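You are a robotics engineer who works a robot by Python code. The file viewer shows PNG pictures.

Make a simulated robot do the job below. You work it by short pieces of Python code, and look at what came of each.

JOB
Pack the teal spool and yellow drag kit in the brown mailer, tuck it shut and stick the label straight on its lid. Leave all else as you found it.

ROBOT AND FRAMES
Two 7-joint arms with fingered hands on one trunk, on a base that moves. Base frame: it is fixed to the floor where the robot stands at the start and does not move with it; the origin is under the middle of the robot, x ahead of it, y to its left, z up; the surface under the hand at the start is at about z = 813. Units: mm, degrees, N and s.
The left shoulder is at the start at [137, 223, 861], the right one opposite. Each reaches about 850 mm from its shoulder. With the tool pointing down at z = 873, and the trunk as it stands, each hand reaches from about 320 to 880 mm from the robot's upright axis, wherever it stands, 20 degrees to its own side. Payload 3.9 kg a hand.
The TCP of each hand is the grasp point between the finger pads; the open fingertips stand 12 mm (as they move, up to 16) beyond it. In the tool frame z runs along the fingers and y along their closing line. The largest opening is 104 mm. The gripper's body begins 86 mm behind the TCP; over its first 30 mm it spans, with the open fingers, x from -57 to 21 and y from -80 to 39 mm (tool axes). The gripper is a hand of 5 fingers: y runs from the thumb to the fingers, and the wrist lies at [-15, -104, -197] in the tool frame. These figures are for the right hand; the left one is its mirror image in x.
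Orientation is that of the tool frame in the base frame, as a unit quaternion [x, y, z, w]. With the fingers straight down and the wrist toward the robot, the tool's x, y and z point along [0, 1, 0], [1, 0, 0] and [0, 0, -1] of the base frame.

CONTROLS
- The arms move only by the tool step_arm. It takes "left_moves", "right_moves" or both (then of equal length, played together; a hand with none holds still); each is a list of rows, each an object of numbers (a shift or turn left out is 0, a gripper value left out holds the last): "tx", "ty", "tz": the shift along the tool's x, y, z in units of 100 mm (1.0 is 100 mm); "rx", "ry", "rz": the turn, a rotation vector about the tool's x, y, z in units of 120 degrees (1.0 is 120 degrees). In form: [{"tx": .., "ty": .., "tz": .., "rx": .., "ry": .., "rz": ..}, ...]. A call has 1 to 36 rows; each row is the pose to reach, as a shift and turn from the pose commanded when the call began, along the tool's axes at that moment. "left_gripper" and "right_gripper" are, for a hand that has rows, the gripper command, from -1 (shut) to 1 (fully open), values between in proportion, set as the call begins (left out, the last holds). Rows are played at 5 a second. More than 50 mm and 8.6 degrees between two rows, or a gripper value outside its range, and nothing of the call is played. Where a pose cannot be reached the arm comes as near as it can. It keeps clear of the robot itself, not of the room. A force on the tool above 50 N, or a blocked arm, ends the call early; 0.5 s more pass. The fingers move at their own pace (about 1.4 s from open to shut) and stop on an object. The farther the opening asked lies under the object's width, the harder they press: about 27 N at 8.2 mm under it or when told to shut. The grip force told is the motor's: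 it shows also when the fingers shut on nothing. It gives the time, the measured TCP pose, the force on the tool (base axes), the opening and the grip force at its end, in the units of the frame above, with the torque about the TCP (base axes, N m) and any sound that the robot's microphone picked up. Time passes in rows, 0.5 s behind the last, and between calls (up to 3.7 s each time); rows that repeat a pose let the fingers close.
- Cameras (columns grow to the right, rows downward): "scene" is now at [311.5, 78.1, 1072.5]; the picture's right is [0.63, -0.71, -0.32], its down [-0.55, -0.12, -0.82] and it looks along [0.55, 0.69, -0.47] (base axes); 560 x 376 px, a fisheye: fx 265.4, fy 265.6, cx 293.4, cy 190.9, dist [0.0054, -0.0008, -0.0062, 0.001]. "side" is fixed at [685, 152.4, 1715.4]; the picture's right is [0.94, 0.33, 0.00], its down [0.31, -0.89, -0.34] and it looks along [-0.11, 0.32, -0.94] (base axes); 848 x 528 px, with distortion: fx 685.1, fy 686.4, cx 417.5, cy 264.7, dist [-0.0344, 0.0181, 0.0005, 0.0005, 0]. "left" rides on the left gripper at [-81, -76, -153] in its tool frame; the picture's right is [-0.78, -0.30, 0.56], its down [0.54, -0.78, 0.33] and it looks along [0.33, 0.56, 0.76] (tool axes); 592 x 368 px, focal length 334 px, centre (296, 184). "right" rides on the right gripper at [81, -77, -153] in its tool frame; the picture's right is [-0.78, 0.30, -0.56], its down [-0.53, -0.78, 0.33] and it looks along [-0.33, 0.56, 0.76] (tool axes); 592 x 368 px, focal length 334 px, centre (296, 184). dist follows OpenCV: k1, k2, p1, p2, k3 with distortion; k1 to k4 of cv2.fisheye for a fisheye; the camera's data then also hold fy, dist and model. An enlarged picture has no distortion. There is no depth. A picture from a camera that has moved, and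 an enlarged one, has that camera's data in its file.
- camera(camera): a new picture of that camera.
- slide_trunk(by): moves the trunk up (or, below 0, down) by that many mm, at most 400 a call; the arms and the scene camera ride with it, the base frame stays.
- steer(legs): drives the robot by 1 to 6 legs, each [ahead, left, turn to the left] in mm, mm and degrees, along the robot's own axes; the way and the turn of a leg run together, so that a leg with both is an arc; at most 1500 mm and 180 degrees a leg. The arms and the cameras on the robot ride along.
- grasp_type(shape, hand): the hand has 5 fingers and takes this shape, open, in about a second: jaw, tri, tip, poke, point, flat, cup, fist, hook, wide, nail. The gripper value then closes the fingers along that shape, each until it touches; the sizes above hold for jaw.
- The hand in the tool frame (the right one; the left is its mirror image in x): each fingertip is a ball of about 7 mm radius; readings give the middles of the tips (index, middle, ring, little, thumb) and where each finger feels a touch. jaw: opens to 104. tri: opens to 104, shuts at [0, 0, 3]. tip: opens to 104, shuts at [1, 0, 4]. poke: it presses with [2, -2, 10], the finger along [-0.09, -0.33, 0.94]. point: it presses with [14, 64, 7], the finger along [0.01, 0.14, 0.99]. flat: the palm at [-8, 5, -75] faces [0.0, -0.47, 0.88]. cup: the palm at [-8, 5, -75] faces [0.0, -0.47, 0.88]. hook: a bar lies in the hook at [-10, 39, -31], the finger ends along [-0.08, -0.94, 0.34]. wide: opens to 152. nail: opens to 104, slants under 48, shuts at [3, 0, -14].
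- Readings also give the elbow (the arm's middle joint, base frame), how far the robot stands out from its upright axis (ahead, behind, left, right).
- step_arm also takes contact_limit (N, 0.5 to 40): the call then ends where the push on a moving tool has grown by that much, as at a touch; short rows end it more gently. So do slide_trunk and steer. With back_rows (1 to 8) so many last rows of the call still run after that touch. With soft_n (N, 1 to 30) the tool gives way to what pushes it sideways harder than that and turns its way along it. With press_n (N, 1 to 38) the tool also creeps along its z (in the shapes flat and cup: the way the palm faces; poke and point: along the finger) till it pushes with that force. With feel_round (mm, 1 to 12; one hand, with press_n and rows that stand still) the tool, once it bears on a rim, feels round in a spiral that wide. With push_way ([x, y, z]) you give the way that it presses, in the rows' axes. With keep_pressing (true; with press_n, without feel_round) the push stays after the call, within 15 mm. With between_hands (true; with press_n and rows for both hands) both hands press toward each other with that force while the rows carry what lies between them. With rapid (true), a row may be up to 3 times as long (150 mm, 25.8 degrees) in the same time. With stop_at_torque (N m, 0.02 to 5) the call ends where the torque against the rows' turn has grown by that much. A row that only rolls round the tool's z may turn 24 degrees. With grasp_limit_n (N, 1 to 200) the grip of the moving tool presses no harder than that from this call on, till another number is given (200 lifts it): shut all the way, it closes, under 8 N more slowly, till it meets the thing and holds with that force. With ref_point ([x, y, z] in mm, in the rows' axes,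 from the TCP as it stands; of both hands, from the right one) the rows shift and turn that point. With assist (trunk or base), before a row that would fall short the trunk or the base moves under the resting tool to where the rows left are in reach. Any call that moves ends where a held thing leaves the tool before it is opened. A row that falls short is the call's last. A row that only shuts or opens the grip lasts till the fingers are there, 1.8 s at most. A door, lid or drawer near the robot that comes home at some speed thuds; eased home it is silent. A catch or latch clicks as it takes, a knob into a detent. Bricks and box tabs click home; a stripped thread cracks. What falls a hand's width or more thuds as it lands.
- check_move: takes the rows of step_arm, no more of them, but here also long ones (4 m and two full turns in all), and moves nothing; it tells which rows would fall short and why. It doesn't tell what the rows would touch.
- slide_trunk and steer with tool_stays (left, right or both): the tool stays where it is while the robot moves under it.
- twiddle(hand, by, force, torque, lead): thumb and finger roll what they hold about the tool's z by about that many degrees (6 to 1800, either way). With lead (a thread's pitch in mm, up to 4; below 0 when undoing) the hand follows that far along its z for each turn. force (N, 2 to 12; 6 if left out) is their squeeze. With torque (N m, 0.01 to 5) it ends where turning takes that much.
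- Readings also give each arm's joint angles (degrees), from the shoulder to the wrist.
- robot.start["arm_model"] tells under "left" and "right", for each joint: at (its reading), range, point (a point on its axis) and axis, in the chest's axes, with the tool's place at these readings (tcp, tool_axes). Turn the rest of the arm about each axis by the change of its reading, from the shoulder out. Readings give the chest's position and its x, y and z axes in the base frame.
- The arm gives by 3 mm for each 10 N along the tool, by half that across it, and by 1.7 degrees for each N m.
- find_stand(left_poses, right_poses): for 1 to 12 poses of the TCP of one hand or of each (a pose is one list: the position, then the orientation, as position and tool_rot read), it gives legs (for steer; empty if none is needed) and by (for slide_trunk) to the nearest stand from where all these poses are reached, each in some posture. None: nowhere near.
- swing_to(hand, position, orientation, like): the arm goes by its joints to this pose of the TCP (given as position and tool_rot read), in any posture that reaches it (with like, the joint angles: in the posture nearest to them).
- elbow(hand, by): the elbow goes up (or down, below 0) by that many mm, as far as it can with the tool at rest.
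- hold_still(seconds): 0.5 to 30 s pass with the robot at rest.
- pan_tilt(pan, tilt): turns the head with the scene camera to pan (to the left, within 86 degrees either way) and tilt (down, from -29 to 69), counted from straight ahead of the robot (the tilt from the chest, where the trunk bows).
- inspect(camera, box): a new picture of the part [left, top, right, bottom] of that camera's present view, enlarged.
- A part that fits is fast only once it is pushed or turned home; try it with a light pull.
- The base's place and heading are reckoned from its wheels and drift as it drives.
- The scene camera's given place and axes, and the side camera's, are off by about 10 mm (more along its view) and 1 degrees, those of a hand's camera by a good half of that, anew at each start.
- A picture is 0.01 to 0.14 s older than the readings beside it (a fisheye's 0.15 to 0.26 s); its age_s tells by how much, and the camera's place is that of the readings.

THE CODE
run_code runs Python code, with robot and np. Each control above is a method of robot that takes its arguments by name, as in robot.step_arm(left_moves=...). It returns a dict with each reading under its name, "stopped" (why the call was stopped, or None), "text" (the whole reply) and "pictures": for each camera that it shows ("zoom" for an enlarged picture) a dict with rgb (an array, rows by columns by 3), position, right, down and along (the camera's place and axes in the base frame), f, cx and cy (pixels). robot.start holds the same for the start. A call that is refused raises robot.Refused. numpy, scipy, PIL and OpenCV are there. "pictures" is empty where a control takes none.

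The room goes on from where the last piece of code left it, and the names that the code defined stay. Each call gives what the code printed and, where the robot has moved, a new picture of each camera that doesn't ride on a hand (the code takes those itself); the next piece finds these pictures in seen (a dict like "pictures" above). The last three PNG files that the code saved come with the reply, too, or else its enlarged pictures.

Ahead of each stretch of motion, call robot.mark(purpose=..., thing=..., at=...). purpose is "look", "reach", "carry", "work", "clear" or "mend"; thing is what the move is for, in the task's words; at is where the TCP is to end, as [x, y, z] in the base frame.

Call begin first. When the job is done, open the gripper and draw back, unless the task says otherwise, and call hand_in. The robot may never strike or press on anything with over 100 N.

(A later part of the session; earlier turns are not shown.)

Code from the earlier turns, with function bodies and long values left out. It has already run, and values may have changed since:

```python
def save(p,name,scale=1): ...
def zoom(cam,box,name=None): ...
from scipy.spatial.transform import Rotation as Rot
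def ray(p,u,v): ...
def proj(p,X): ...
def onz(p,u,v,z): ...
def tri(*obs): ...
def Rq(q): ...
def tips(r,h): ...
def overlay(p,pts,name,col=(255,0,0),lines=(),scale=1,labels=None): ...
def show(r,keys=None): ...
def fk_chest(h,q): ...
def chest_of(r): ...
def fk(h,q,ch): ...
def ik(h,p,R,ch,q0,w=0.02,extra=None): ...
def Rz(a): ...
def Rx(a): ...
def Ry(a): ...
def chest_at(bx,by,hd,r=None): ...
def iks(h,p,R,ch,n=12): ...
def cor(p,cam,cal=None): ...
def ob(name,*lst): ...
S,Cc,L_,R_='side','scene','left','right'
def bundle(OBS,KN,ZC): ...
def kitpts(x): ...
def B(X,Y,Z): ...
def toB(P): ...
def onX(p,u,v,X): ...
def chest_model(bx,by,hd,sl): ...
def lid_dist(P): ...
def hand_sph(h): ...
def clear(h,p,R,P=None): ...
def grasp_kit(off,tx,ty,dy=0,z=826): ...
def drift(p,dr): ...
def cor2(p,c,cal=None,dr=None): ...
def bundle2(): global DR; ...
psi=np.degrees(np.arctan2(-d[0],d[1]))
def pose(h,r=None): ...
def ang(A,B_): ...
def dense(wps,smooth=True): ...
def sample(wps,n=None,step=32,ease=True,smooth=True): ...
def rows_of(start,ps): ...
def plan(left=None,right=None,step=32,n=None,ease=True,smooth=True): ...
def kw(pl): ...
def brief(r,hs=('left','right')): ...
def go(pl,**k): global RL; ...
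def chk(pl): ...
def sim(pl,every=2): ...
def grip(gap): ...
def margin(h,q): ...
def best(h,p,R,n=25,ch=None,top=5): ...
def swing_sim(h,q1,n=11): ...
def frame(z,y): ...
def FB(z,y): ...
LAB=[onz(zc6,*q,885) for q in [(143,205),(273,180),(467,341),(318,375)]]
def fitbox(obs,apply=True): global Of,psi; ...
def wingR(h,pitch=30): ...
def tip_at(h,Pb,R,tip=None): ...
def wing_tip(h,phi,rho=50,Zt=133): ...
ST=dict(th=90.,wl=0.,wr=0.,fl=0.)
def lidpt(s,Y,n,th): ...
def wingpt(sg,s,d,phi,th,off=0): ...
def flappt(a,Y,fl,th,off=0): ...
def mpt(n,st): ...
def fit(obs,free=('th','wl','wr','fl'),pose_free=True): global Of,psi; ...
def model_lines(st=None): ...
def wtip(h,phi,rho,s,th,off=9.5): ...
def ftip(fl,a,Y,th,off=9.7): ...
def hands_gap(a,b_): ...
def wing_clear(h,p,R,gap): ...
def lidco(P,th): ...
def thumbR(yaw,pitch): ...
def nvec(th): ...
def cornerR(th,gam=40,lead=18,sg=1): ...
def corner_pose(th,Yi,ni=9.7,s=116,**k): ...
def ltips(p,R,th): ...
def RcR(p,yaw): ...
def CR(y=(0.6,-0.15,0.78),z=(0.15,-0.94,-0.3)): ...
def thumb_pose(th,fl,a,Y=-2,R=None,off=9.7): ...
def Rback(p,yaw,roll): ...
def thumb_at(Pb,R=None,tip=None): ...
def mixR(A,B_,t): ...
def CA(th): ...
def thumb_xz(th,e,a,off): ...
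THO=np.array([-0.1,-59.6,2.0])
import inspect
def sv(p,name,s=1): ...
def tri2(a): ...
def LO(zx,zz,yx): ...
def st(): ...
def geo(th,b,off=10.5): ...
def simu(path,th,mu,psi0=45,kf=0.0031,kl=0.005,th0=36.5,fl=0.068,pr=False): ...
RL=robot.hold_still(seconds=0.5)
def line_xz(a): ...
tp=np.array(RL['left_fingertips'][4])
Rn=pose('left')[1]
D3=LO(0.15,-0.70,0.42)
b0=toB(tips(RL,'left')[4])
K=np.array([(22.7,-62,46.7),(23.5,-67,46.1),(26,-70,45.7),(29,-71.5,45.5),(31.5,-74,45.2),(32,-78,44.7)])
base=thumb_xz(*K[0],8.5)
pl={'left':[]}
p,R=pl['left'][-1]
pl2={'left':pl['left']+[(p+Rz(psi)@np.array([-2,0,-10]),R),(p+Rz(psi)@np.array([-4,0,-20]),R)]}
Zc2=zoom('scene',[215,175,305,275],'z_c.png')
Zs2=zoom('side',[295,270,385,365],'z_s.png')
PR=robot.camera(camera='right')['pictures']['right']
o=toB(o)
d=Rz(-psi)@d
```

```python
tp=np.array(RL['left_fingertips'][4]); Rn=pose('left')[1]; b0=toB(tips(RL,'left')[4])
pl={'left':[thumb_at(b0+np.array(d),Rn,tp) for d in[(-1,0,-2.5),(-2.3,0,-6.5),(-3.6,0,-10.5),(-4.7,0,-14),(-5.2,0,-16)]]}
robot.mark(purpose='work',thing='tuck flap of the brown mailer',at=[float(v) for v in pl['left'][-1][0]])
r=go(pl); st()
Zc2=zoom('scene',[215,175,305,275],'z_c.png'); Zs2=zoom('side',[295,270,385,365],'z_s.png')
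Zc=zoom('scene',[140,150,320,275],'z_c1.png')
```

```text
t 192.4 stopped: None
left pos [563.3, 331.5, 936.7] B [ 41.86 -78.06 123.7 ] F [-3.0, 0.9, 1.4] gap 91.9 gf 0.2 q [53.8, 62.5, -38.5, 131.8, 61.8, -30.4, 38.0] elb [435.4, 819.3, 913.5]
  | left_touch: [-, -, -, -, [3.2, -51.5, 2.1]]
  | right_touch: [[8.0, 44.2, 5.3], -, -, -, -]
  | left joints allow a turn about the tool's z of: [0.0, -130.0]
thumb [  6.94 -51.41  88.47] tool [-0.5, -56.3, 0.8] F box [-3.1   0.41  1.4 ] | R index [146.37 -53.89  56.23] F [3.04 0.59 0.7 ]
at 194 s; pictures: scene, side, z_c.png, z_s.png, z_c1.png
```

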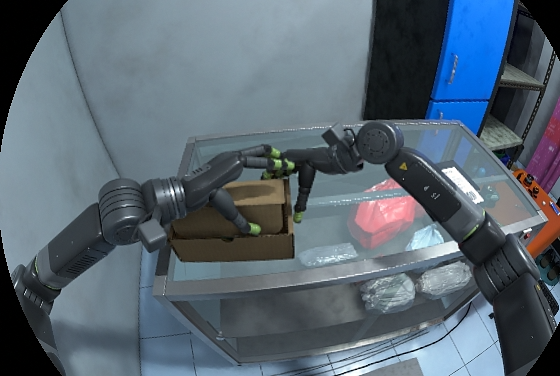

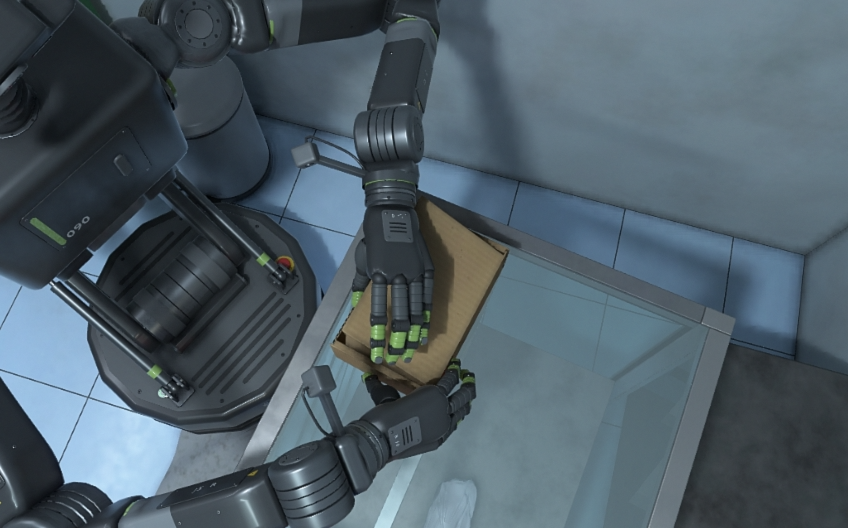

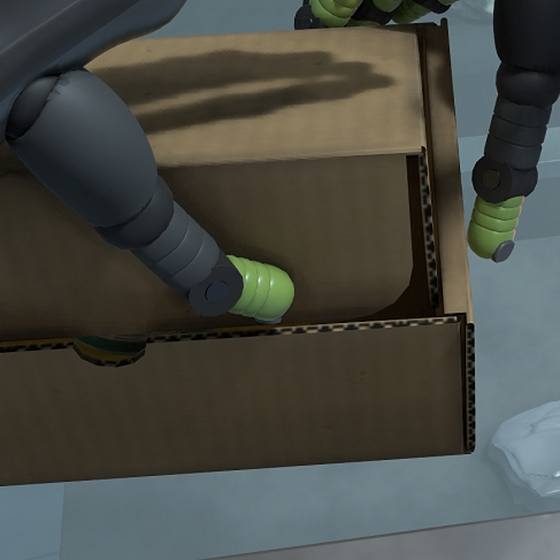

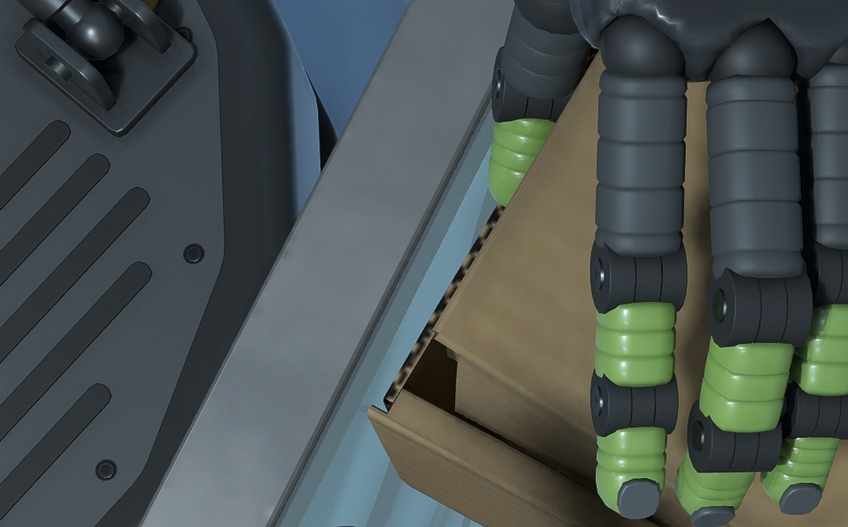

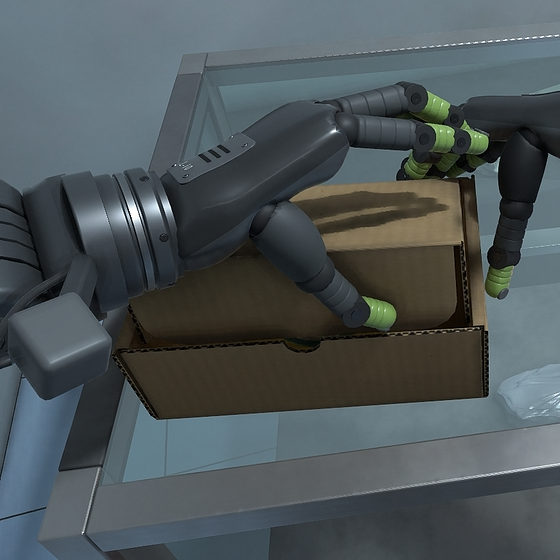

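```python
def FLAT(pitch,yaw=0,roll=0):
    a=np.radians(pitch); f=np.array([0,-np.cos(a),-np.sin(a)]); n=np.array([0,np.sin(a),-np.cos(a)])
    y=0.882*f-0.471*n; z=0.471*f+0.882*n
    return Rz(psi)@Rz(yaw)@Ry(roll)@frame(z,y)
Rn=pose('left')[1]; F1=FLAT(12,10,0)
print(Rz(-psi)@F1)
wl=[thumb_at((-6,-48,92),Rn,THO),thumb_at((-16,-15,108),mixR(Rn,F1,0.2),THO),thumb_at((-18,60,132),mixR(Rn,F1,0.62),THO),thumb_at((2,140,140),F1,THO)]
pl=plan(left=wl,step=30)
print(len(pl['left']))
HP={'thumb':THO,'thMid':(0,-52,-40),'thenar':(0,-40,-75),'idx':(-6,59,4),'mid':(11,59,4),'ring':(28,60,1),'lit':(43,56,-19),'heel':(45,-65,-116),'ulnar':(52,-25,-100)}
def dlid(P,th=25.5):
    c=CA(th); poly=np.array([(0,0),(141,0),(141,79),(c[0]+1.5,c[1]+3),(c[0]-3,c[1]),(4,76),(0,76)])
    from matplotlib.path import Path
    return poly
def dbox(P,th=25.5):
    c=CA(th); poly=np.array([(0,0),(141,0),(141,79),(c[0]+1.5,c[1]+3),(c[0]-3,c[1]),(4,76),(0,76)],float)
    q=np.array([P[0],P[2]]); import cv2
    d=-cv2.pointPolygonTest(poly.astype(np.float32),(float(q[0]),float(q[1])),True); dy=abs(P[1])-(108.7 if P[2]<80 else 98)
    return np.hypot(max(d,0),max(dy,0)) if max(d,dy)>0 else max(d,dy)
for p,R in pl['left']: print(toB(p+R@THO).round(),{k:int(dbox(toB(p+R@np.array(v)))) for k,v in HP.items()})
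p,R=pl['left'][-1]; print('flat tip',toB(p+R@np.array([11,106,-19])),'TCP',toB(p))
sim(pl,2); chk(pl)
```

```text
[[ 0.98  0.17  0.05]
 [ 0.17 -0.95 -0.27]
 [ 0.    0.28 -0.96]]
10
[ -5. -49.  91.] {'thumb': 11, 'thMid': 19, 'thenar': 30, 'idx': 46, 'mid': 45, 'ring': 47, 'lit': 56, 'heel': 20, 'ulnar': 35}
[-12. -34. 100.] {'thumb': 20, 'thMid': 28, 'thenar': 43, 'idx': 46, 'mid': 47, 'ring': 50, 'lit': 60, 'heel': 35, 'ulnar': 46}
[-16. -11. 110.] {'thumb': 26, 'thMid': 34, 'thenar': 55, 'idx': 46, 'mid': 48, 'ring': 53, 'lit': 65, 'heel': 51, 'ulnar': 60}
[-17.  12. 118.] {'thumb': 29, 'thMid': 40, 'thenar': 65, 'idx': 47, 'mid': 50, 'ring': 56, 'lit': 70, 'heel': 66, 'ulnar': 74}
[-18.  35. 126.] {'thumb': 31, 'thMid': 46, 'thenar': 74, 'idx': 49, 'mid': 50, 'ring': 57, 'lit': 73, 'heel': 83, 'ulnar': 87}
[-18.  58. 132.] {'thumb': 32, 'thMid': 51, 'thenar': 80, 'idx': 47, 'mid': 48, 'ring': 55, 'lit': 73, 'heel': 98, 'ulnar': 96}
[-15.  84. 135.] {'thumb': 30, 'thMid': 52, 'thenar': 83, 'idx': 44, 'mid': 44, 'ring': 52, 'lit': 71, 'heel': 113, 'ulnar': 104}
[ -8. 111. 138.] {'thumb': 27, 'thMid': 55, 'thenar': 87, 'idx': 40, 'mid': 40, 'ring': 49, 'lit': 70, 'heel': 129, 'ulnar': 114}
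[ -1. 130. 139.] {'thumb': 36, 'thMid': 63, 'thenar': 92, 'idx': 37, 'mid': 38, 'ring': 48, 'lit': 69, 'heel': 140, 'ulnar': 121}
[  2. 140. 140.] {'thumb': 44, 'thMid': 68, 'thenar': 96, 'idx': 35, 'mid': 37, 'ring': 47, 'lit': 69, 'heel': 146, 'ulnar': 125}
flat tip [ 39.55  -9.02 206.11] TCP [ 11.95  84.17 158.45]
left 0 [553.54 334.87 942.33] q [ 53.  64. -38. 133.  62. -31.  39.] e 0.0 elb [428. 821. 918.] (43, 8, 146)
left 2 [542.03 366.52 958.19] q [ 58.  70. -35. 133.  87. -34.  18.] e 0.0 elb [418. 842. 953.] (59, 8, 150)
left 4 [539.74 404.55 970.74] q [ 60.  73. -30. 128. 106. -46.  -3.] e 0.0 elb [411. 852. 969.] (68, 8, 153)
left 6 [542.1  447.36 973.24] q [ 61.  75. -26. 123. 117. -59. -17.] e 0.0 elb [405. 858. 979.] (75, 8, 160)
left 8 [556.05 487.87 972.01] q [ 64.  75. -25. 117. 121. -71. -28.] e 0.0 elb [406. 858. 983.] (71, 8, 167)
left 9 [559.53 496.43 971.45] q [ 64.  75. -25. 115. 121. -73. -30.] e 0.0 elb [407. 858. 983.] (69, 8, 169)
every row is in reach
left fingertips at the last pose, as now bent (base frame): [[554.0, 440.0, 986.0], [571.0, 440.0, 985.0], [588.0, 440.0, 988.0], [603.0, 450.0, 1006.0], [557.0, 551.0, 956.0]]
at 196 s; pictures: scene, side
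```

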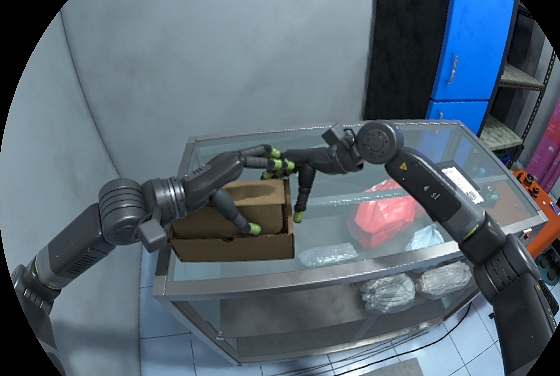

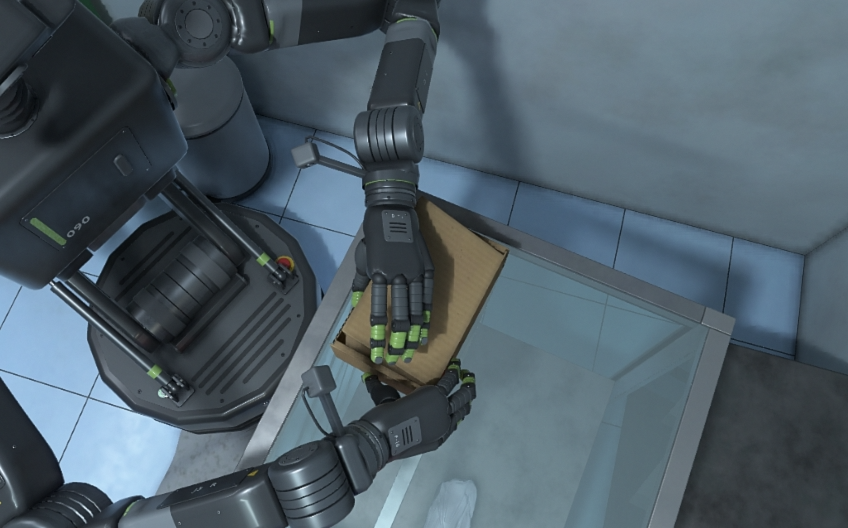

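```python
print([ (j['range']) for j in robot.start['arm_model']['left']['joints']] if 'joints' in robot.start['arm_model']['left'] else robot.start['arm_model']['left'].keys())
F1=FLAT(12,20,0)
wl=[thumb_at((-6,-48,92),Rn,THO),thumb_at((-15,-15,105),mixR(Rn,F1,0.2),THO),thumb_at((-17,58,122),mixR(Rn,F1,0.62),THO),(B(10,82,150),F1)]
pl=plan(left=wl,step=28)
pl['left']=[thumb_at((1,-49,86.5),Rn,THO)]+pl['left']
print(toB(pose('left')[0]+Rn@THO))
for p,R in pl['left']: print(toB(p+R@THO).round(),min(int(dbox(toB(p+R@np.array(v)))) for k,v in HP.items()),end=';')
pl['left']=pl['left'][1:]
sim(pl,4)
robot.mark(purpose='reach',thing='lid of the brown mailer',at=[float(v) for v in pl['left'][-1][0]])
r=go(pl)
RL=robot.grasp_type(shape='flat',hand='left'); brief(RL); print(RL['left_fingertips']); print([toB(t).round(1) for t in tips(RL,'left')])
Zc=zoom('scene',[100,110,320,275],'z_c1.png'); Zs=zoom('side',[290,130,530,400],'z_s.png')
PR=robot.camera(camera='right')['pictures']['right']; sv(PR,'a_right.png',1.5)
```

```text
dict_keys(['at', 'range', 'point', 'axis', 'slides', 'tcp', 'tool_axes'])
[  5.4  -50.43  85.44]
[  1. -49.  86.] 5;[ -5. -49.  91.] 11;[-12. -32. 100.] 20;[-15.  -5. 108.] 25;[-16.  20. 115.] 27;[-17.  46. 120.] 29;[-17.  74. 124.] 29;[-14. 104. 128.] 28;[-11. 125. 130.] 28;[ -9. 135. 132.] 26;left 0 [553.49 334.81 942.36] q [ 53.  64. -38. 133.  62. -31.  39.] e 0.0 elb [429. 821. 918.] (43, 8, 146)
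left 4 [545.57 415.45 962.52] q [ 60.  76. -31. 130. 103. -45.   1.] e 0.0 elb [402. 860. 979.] (64, 8, 161)
left 8 [557.26 494.59 963.  ] q [ 62.  82. -27. 122. 117. -63. -22.] e 0.0 elb [ 380.  876. 1004.] (68, 8, 181)
t 197.9 stopped: None
left pos [556.4, 494.4, 965.7] B [  9.18  81.67 152.7 ] F [0.3, 0.5, 0.2] gap 103.6 gf 0.1 q [65.3, 82.8, -30.0, 122.2, 117.9, -62.2, -21.4] elb [378.2, 876.8, 1007.5]
  | left joints allow a turn about the tool's z of: [170.0, -170.0]
t 198.8 stopped: None
left pos [556.5, 494.1, 965.6] B [  9.33  81.39 152.6 ] F [-0.5, -0.1, -1.0] gap 0.0 gf 0.1 q [65.4, 82.7, -30.0, 122.2, 117.8, -62.2, -21.2] elb [380.5, 877.4, 1008.2]
right pos [627.4, 311.7, 865.1] B [108.29 -87.44  52.1 ] F [0.3, -0.5, -0.2] gap 101.2 gf 0.1 q [80.7, 16.3, -59.8, 79.8, -89.9, 60.8, -162.5] elb [327.7, -2.9, 918.5]
[[-11.1, 93.8, -21.0], [10.8, 103.3, -16.7], [31.9, 93.9, -20.4], [53.6, 75.2, -35.1], [-47.9, 52.4, -44.9]]
[array([ 27.5,  -1.6, 198.9]), array([ 51.6,  -3.9, 197.4]), array([ 68. ,  12.7, 198.2]), array([ 81. ,  40.8, 207.1]), array([-22.8,  29.6, 210.4])]
at 199 s; pictures: scene, side, z_c1.png, z_s.png, a_right.png
```

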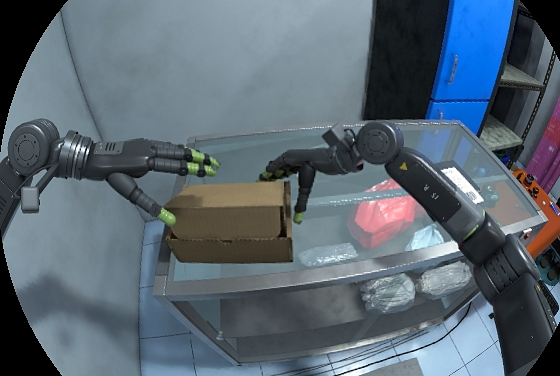

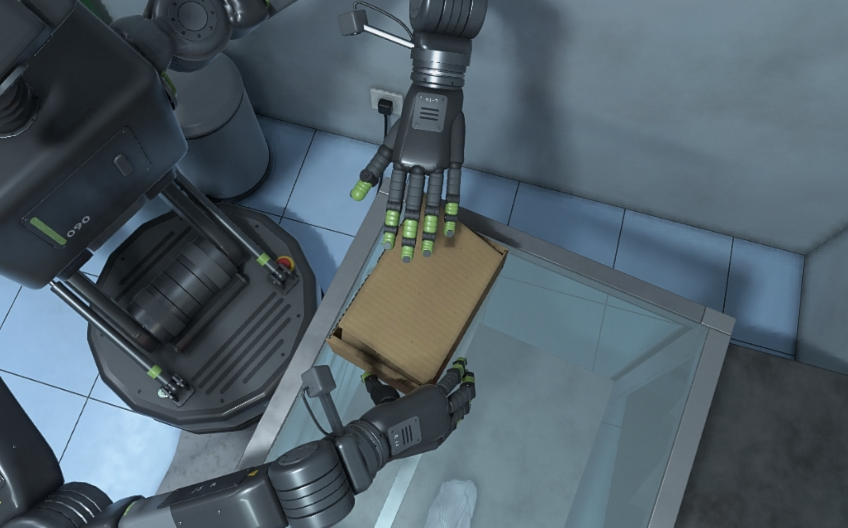

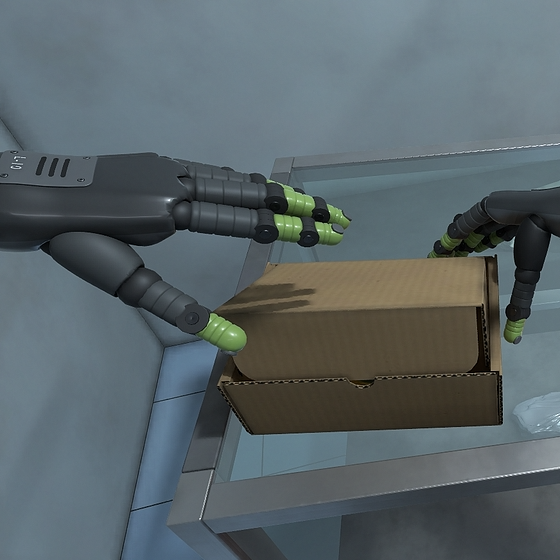

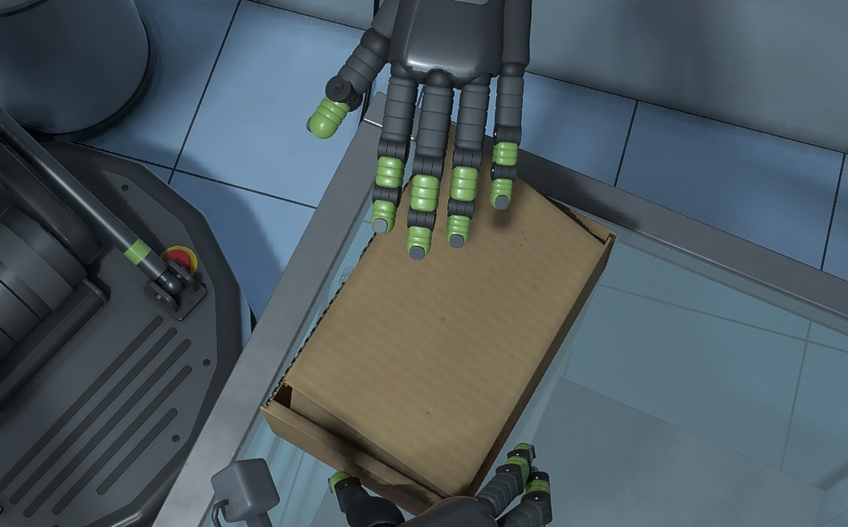

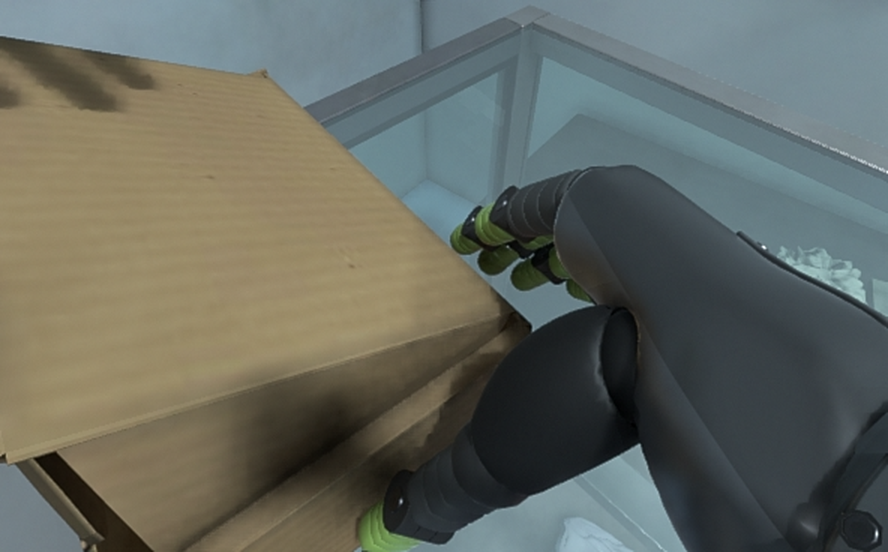

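```python
Zc=zoom('scene',[150,165,310,272],'z_c.png'); Zs=zoom('side',[290,180,530,400],'z_s.png')
print(robot.start['arm_model']['left']['range'],robot.start['arm_model']['right']['range'])
```

```text
[[-66.0, 170.0], [-23.0, 147.0], [-147.0, 147.0], [2.0, 144.0], [-164.0, 164.0], [-115.0, 115.0], [-172.0, 172.0]] [[-66.0, 170.0], [-23.0, 147.0], [-147.0, 147.0], [2.0, 144.0], [-164.0, 164.0], [-115.0, 115.0], [-172.0, 172.0]]
at 199 s; pictures: z_c.png, z_s.png
```

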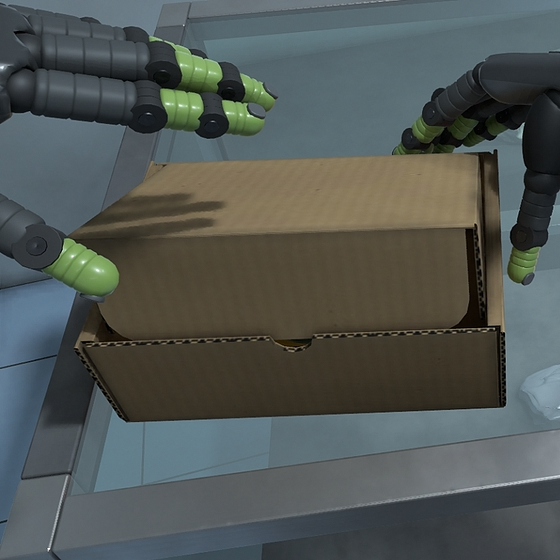

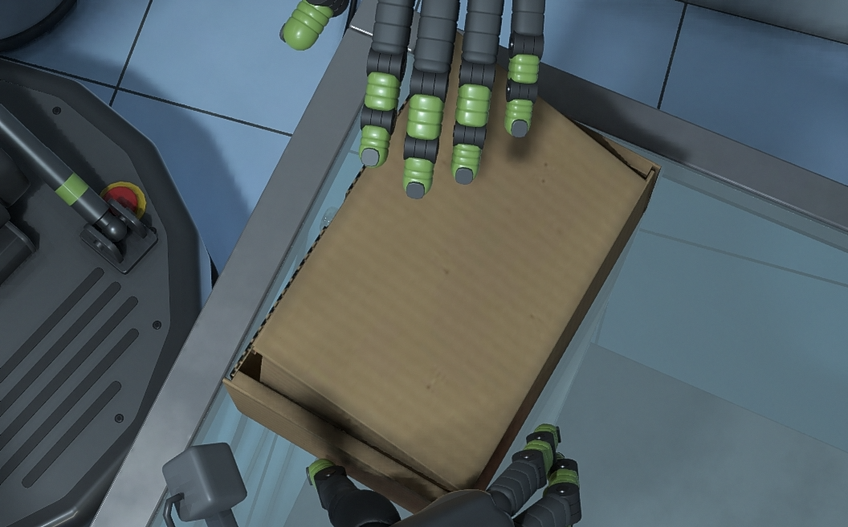

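```python
ST['th']=25;ST['fl']=108
obs=[('FRT',Cc,Zc,505,331),('FRB',Cc,Zc,505,406),('FLB',Cc,Zc,125,421),('FLT',Cc,Zc,75,348),('LRT',Cc,Zc,477,227),('BRT',Cc,Zc,497,151),('BLT',Cc,Zc,151,163),('NL',Cc,Zc,272,338),('NR',Cc,Zc,313,337),
('BLT',S,Zs,661,169),('FRT',S,Zs,222,381),('LRT',S,Zs,252,351)]
fit(obs,free=('th',))
FT=np.array(RL['left_fingertips']); F1=pose('left')[1]
def idx_on(th,s=108,n=10,Y=-8):
    t=np.radians(th); return (138-s*np.cos(t)+n*np.sin(t),Y,76+s*np.sin(t)+n*np.cos(t))
P0=toB(tips(RL,'left')[0]); P1=np.array(idx_on(ST['th'],n=16)); print(P0,P1)
W=[P0+(P1-P0)*u for u in(0.2,0.55,0.85)]+[idx_on(t) for t in(25,21,17,13,9,6,4)]
pl={'left':[tip_at('left',P,F1,FT[0]) for P in W]}
sim(pl,3)
robot.mark(purpose='work',thing='lid of the brown mailer',at=[float(v) for v in tip_at('left',idx_on(0),F1,FT[0])[0]])
r=go(pl); print([toB(t).round(1) for t in tips(RL,'left')])
pl={'left':[tip_at('left',idx_on(t),F1,FT[0]) for t in(2.5,1,-0.5,-2,-3.5,-5)]}
r=go(pl,contact_limit=10); print([toB(t).round(1) for t in tips(RL,'left')])
Zc=zoom('scene',[150,165,310,272],'z_c.png'); Zs=zoom('side',[290,180,530,400],'z_s.png')
PR=robot.camera(camera='right')['pictures']['right']; sv(PR,'a_right.png',1.5)
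```

```text
box [529.84 418.02 -10.58] moved [-4.53  2.8  -1.45] {'th': 25.4, 'wl': 87.6, 'wr': 88.1, 'fl': 108} res [0.23 0.92 0.92 0.59 0.5  0.26 1.51 0.85 1.05 1.03 1.94 2.86]
[ 32.48  -2.84 198.89] [ 47.35  -8.   136.86]
left 0 [559.23 492.54 953.19] q [ 64.  83. -31. 122. 117. -61. -23.] e 0.0 elb [ 379.  877. 1007.] (62, 8, 173)
left 3 [567.21 486.85 897.42] q [ 57.  84. -35. 123. 115. -52. -29.] e 0.0 elb [ 374.  880. 1002.] (53, 8, 138)
left 6 [558.04 488.56 876.75] q [ 53.  86. -37. 125. 115. -47. -31.] e 0.0 elb [ 363.  886. 1011.] (63, 8, 140)
left 9 [554.05 489.31 860.22] q [ 51.  88. -39. 126. 115. -43. -33.] e 0.0 elb [ 359.  888. 1014.] (67, 8, 140)
t 201.4 stopped: None
left pos [555.4, 489.5, 858.6] B [12.   74.96 45.6 ] F [0.5, 1.0, 2.1] gap 96.2 gf 0.1 q [49.7, 88.0, -38.0, 126.1, 114.8, -42.7, -33.3] elb [356.7, 885.1, 1014.5]
  | left_touch: [[-14.1, 95.5, -23.2], [9.5, 106.0, -14.6], -, -, -]
  | left joints allow a turn about the tool's z of: [180.0, -50.0]
[array([ 31.3, -10.2, 100.8]), array([ 57.8, -11.1,  95.8]), array([75.1,  6.2, 95.9]), array([ 86. ,  37. , 101.4]), array([-10.4,  22.5, 106.5])]
t 203.1 stopped: None
left pos [552.5, 488.9, 844.6] B [ 9.26 73.84 31.6 ] F [0.1, -0.8, 1.4] gap 96.2 gf 0.0 q [47.8, 88.4, -39.4, 126.6, 114.3, -40.0, -35.0] elb [359.5, 889.5, 1016.2]
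  | left_touch: [-, [11.2, 104.1, -13.4], -, -, -]
  | left joints allow a turn about the tool's z of: [180.0, -50.0]
[array([29.7, -9.5, 82.2]), array([ 53.4, -11.4,  80.9]), array([72.2,  5. , 82.1]), array([83.1, 35.8, 87.6]), array([-13.3,  21.6,  92.6])]
at 203 s; pictures: scene, side, z_c.png, z_s.png, a_right.png
```

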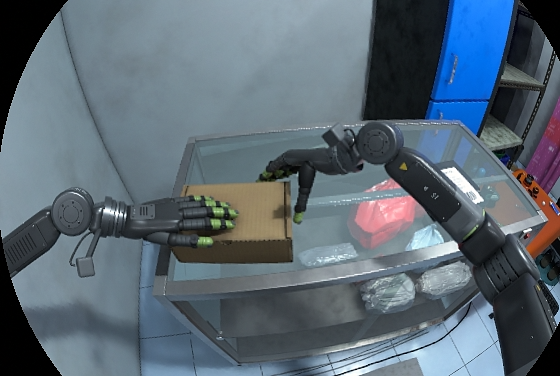

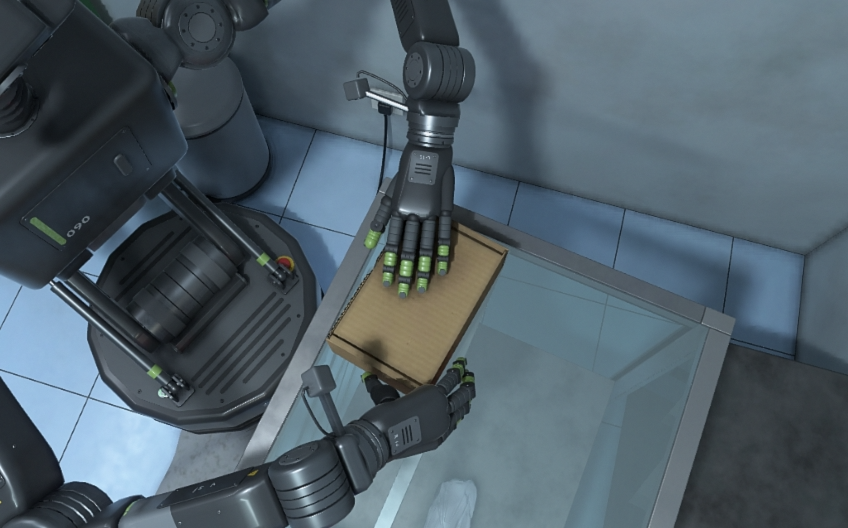

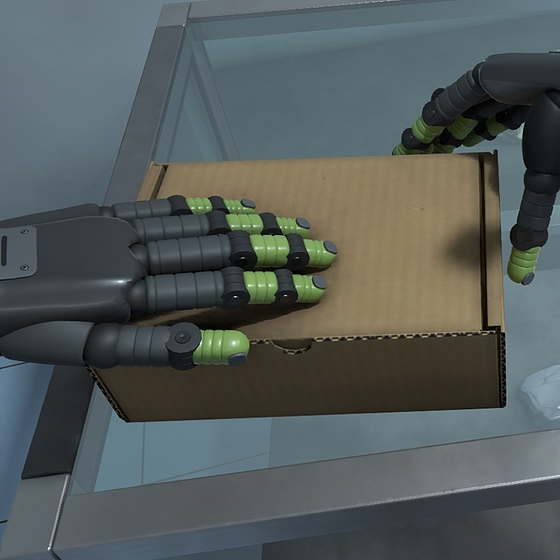

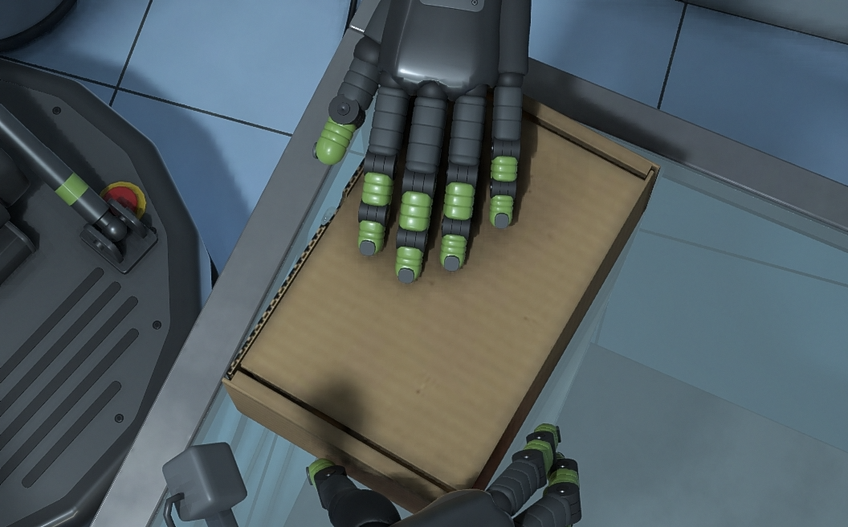

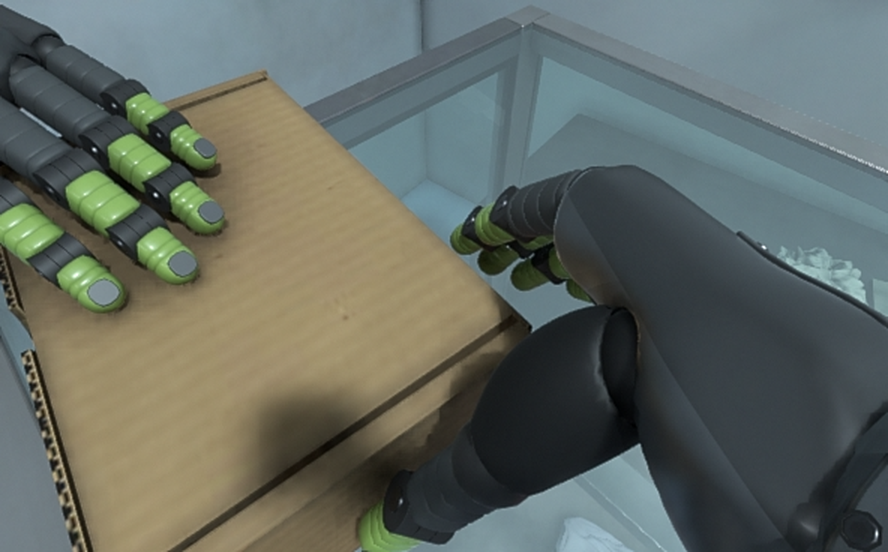

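```python
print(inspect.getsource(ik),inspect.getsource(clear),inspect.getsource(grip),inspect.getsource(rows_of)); print(np.array(LAB))
ch=chest_of(RL); q0=np.array(RL['right_joint angles'])
LB=np.array(LAB,float); ax=(LB[0]+LB[1]-LB[2]-LB[3]); ax[2]=0; ax/=np.linalg.norm(ax); edge=(LB[2]+LB[3])/2; print(ax,edge)
RP=frame(ax,(0,0,-1))
pre=edge-ax*45+np.array([0,0,12])
qP,e=ik('right',pre,RP,ch,np.array([62,77,-50,122,-116,52,27.])); print(qP,e)
p0,R0=pose('right')
p1=p0+Rz(psi)@np.array([8,-45,55]); q1,e=ik('right',p1,R0,ch,q0); print(q1,e)
HR=np.array([(0,-60,2),(6,59,3),(-11,59,4),(-28,60,0),(-43,57,-19),(-11,74,-40),(81,-77,-153),(-45,-65,-116),(-15,-104,-197)])
for u in np.linspace(0,1,9):
    q=q1+(qP-q1)*u; p,R,P=fk('right',q,ch); Q=p+HR@R.T
    print(round(u,2),p.round(),'z',R[:,2].round(2),'y',R[:,1].round(2),'minz',Q[:,2].min().round(),'elb',P[3].round(),clear('right',p,R,P))
```

```text
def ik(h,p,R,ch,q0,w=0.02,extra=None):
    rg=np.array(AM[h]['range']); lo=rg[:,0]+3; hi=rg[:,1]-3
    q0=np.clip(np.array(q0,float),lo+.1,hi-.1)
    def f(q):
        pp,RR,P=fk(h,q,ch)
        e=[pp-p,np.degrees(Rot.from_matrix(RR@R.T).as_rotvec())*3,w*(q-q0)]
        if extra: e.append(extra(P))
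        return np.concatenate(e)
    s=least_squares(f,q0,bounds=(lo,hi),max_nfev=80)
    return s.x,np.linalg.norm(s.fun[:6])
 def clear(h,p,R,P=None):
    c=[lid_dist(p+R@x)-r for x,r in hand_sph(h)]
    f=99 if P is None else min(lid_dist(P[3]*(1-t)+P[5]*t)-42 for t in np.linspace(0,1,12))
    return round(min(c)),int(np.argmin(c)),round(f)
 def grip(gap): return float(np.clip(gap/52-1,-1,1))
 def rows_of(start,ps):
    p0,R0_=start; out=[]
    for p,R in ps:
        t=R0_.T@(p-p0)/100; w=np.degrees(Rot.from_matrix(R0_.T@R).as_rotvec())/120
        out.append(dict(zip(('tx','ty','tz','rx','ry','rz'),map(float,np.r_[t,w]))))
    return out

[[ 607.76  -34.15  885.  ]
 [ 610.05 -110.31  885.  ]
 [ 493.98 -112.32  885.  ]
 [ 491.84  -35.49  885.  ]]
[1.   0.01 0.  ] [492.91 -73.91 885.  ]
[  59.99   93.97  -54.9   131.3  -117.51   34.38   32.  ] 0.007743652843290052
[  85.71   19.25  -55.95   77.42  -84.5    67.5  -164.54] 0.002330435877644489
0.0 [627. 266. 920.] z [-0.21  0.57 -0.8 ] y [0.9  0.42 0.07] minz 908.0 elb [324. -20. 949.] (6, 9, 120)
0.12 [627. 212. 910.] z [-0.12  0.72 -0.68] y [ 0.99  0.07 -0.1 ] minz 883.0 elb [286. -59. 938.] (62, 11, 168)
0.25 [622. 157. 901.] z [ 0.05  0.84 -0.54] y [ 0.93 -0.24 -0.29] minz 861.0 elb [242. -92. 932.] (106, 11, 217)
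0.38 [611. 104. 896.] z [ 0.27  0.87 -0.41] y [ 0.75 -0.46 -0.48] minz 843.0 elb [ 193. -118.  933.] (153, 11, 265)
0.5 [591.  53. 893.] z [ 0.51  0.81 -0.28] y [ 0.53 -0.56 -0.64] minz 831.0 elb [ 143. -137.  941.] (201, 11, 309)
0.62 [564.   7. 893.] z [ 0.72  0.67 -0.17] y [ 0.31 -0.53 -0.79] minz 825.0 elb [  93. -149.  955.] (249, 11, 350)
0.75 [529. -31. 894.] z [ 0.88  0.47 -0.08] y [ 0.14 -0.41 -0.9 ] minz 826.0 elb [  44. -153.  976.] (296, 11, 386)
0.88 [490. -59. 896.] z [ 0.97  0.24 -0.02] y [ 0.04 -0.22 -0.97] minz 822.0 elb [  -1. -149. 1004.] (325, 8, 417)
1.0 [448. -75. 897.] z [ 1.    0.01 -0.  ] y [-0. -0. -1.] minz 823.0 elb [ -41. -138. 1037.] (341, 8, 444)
at 203 s; pictures: none, as the robot has not moved
```

```python
Rs=[fk('right',q1+(qP-q1)*u,ch)[1] for u in(0.0,0.25,0.5,0.75)]
pre=edge-ax*42+np.array([0,0,10])
wr=[(p0+Rz(psi)@np.array([6,-22,28]),R0),(np.array([600,228,940.]),mixR(Rs[0],Rs[1],0.55)),(np.array([535,140,958.]),mixR(Rs[1],Rs[2],0.6)),(np.array([468,30,940.]),Rs[3]),(np.array([447,-45,910.]),mixR(Rs[3],RP,0.8)),(pre,RP)]
F2=FLAT(16,20,0)
pl=plan(right=wr,step=40); n=len(pl['right']); print(n)
pL=plan(left=[tip_at('left',(56,0,105),F1,FT[1]),tip_at('left',(70,62,124),F2,FT[1])],n=8)['left']
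pl['left']=pL+[pL[-1]]*(n-8)
def steps(ps,h):
    ps=[pose(h)]+ps
    return max(np.linalg.norm(a[0]-b[0]) for a,b in zip(ps[:-1],ps[1:])),max(np.degrees(Rot.from_matrix(a[1].T@b[1]).magnitude()) for a,b in zip(ps[:-1],ps[1:]))
print(steps(pl['right'],'right'))
def ddisp(P):
    lo=np.array([490,-132,813]);hi=np.array([636,-8,887]); return np.linalg.norm(np.maximum(0,np.maximum(lo-P,P-hi)))
q=q0
for i,(p,R) in enumerate(pl['right']):
    q,e=ik('right',p,R,ch,q); Q=p+HR@R.T
    if i<5 or i%2==0: print(i,p.round(),q.round(),round(e,1),'box',int(min(dbox(toB(x),0) for x in Q)),'disp',int(min(ddisp(x) for x in Q)),'minz',int(Q[:,2].min()))
chk(pl)
```

```text
28
(np.float64(24.96904508860572), np.float64(6.966024854701316))
0 [629. 303. 877.] [  82.   16.  -59.   79.  -89.   62. -163.] 0.0 box 20 disp 192 minz 864
1 [629. 286. 896.] [  83.   18.  -58.   78.  -87.   64. -163.] 0.0 box 26 disp 182 minz 882
2 [625. 269. 912.] [  84.   21.  -57.   82.  -87.   64. -154.] 0.0 box 36 disp 172 minz 895
3 [617. 253. 925.] [  84.   25.  -56.   86.  -88.   64. -146.] 0.0 box 47 disp 165 minz 905
4 [607. 239. 935.] [  84.   29.  -55.   90.  -89.   63. -137.] 0.0 box 62 disp 159 minz 911
6 [590. 212. 945.] [  82.   36.  -54.   98.  -92.   62. -120.] 0.0 box 94 disp 146 minz 913
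8 [571. 187. 952.] [  80.   43.  -52.  106.  -95.   61. -103.] 0.0 box 128 disp 138 minz 911
10 [552. 163. 956.] [ 78.  49. -50. 113. -98.  61. -86.] 0.0 box 159 disp 116 minz 907
12 [534. 139. 958.] [  76.   55.  -49.  119. -100.   61.  -69.] 0.0 box 180 disp 85 minz 902
14 [517. 115. 957.] [  72.   62.  -46.  124. -103.   58.  -54.] 0.0 box 202 disp 58 minz 894
16 [501.  90. 953.] [  67.   69.  -44.  129. -106.   55.  -38.] 0.0 box 226 disp 34 minz 887
18 [485.  65. 948.] [  64.   75.  -42.  133. -109.   53.  -22.] 0.0 box 251 disp 24 minz 879
20 [471.  38. 942.] [  61.   80.  -42.  136. -111.   51.   -7.] 0.0 box 281 disp 18 minz 873
22 [459.   8. 933.] [  58.   87.  -42.  137. -114.   46.    8.] 0.0 box 300 disp 21 minz 861
24 [448. -26. 918.] [  55.   92.  -46.  136. -117.   39.   22.] 0.0 box 320 disp 35 minz 843
26 [449. -65. 900.] [  54.   94.  -48.  132. -118.   35.   31.] 0.0 box 345 disp 37 minz 825
every row is in reach
left fingertips at the last pose, as now bent (base frame): [[586.0, 472.0, 941.0], [609.0, 465.0, 939.0], [630.0, 477.0, 942.0], [648.0, 504.0, 949.0], [551.0, 511.0, 956.0]]
right fingertips at the last pose, as now bent (base frame): [[455.0, -81.0, 836.0], [455.0, -64.0, 835.0], [452.0, -47.0, 835.0], [432.0, -33.0, 837.0], [452.0, -76.0, 954.0]]
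at 203 s; pictures: scene, side
```

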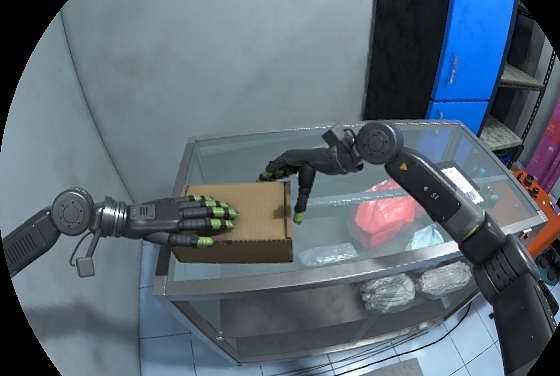

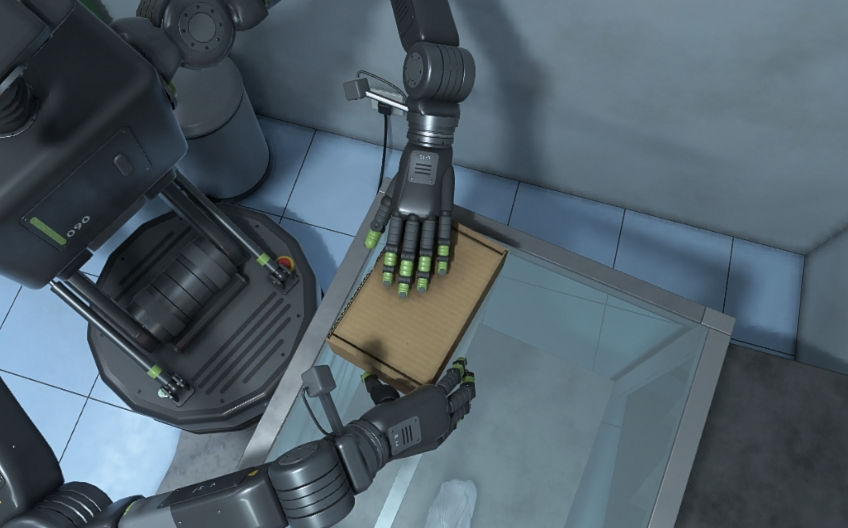

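```python
wr=[(p0+Rz(psi)@np.array([6,-22,28]),R0),(np.array([598,228,942.]),mixR(Rs[0],Rs[1],0.55)),(np.array([526,140,964.]),mixR(Rs[1],Rs[2],0.6)),(np.array([456,32,946.]),Rs[3]),(np.array([443,-45,911.]),mixR(Rs[3],RP,0.8)),(pre,RP)]
pl=plan(right=wr,n=25); n=25
pl['left']=pL+[pL[-1]]*(n-8)
print(steps(pl['right'],'right'),min(min(ddisp(x) for x in p+HR@R.T) for p,R in pl['right']))
robot.mark(purpose='reach',thing='label',at=[float(v) for v in pre])
r=go(pl)
PR=robot.camera(camera='right')['pictures']['right']; overlay(cor(PR,R_),LAB,'a_right.png',scale=1.6)
Zc=zoom('scene',[150,165,310,272],'z_c.png')
Zl=zoom('scene',[400,140,520,250]); overlay(cor(Zl,Cc),LAB,'z_l.png',scale=1.5)
```

```text
(np.float64(27.07767297054076), np.float64(7.866803930740242)) 25.711039376743486
t 209.2 stopped: None
right pos [451.8, -77.3, 894.4] B [  14.27 -501.23   81.4 ] F [0.5, -0.1, -0.5] gap 101.2 gf 0.1 q [52.2, 93.8, -47.7, 130.6, -117.5, 33.6, 31.9] elb [-38.5, -139.1, 1040.1]
left pos [582.3, 560.4, 897.3] B [ 25.42 149.59  84.3 ] F [-0.4, -0.1, -0.2] gap 0.1 gf 0.1 q [52.5, 93.2, -33.9, 115.0, 127.6, -57.7, -45.5] elb [340.2, 896.2, 1037.7]
  | left joints allow a turn about the tool's z of: [150.0, -180.0]
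  | right joints allow a turn about the tool's z of: [280.0, -40.0]
at 209 s; pictures: scene, side, a_right.png, z_c.png, z_l.png
```

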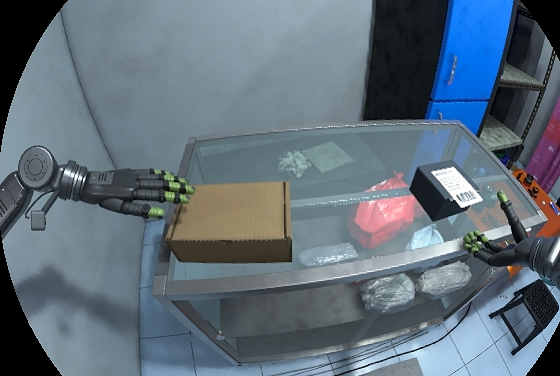

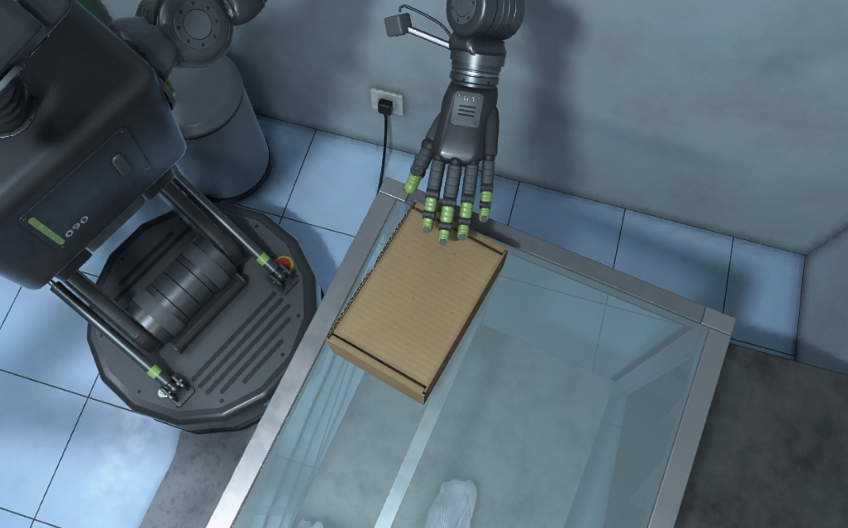

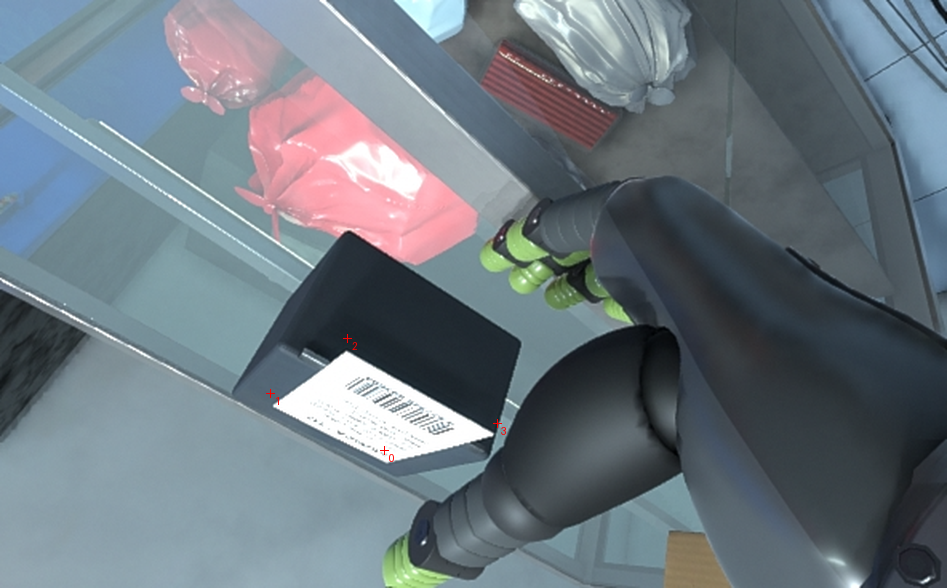

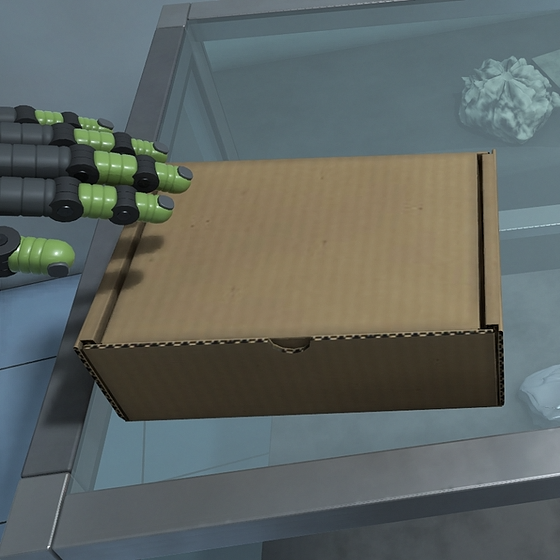

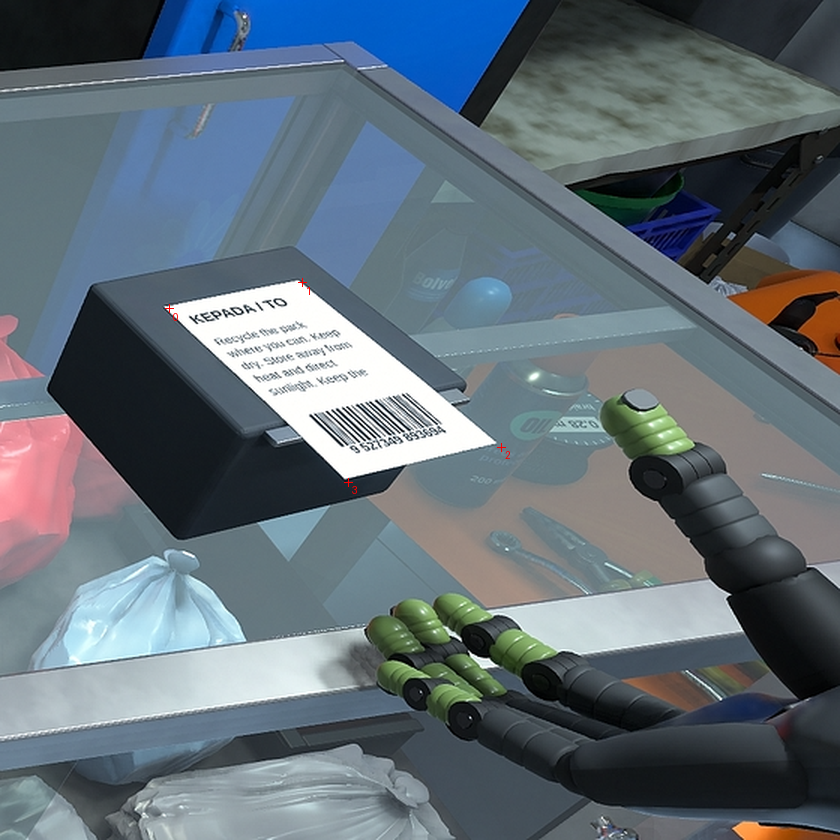

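```python
Zr=zoom('right',[140,190,330,310],'z_r.png')
Zl2=zoom('scene',[425,160,490,215],'z_l.png')
print(Zr['rgb'].shape,Zr['age_s'],Zl2['age_s']); print(RL['right_fingertips'], np.degrees(Rot.from_matrix(pose('right')[1]@RP.T).as_rotvec()))
```

```text
(368, 592, 3) 0.07 0.2
[[6.6, 57.7, 2.5], [-10.5, 59.4, 4.1], [-28.2, 58.7, 0.8], [-43.8, 57.2, -18.7], [0.3, -60.6, 0.1]] [0.11 0.12 0.09]
at 209 s; pictures: z_r.png, z_l.png
```

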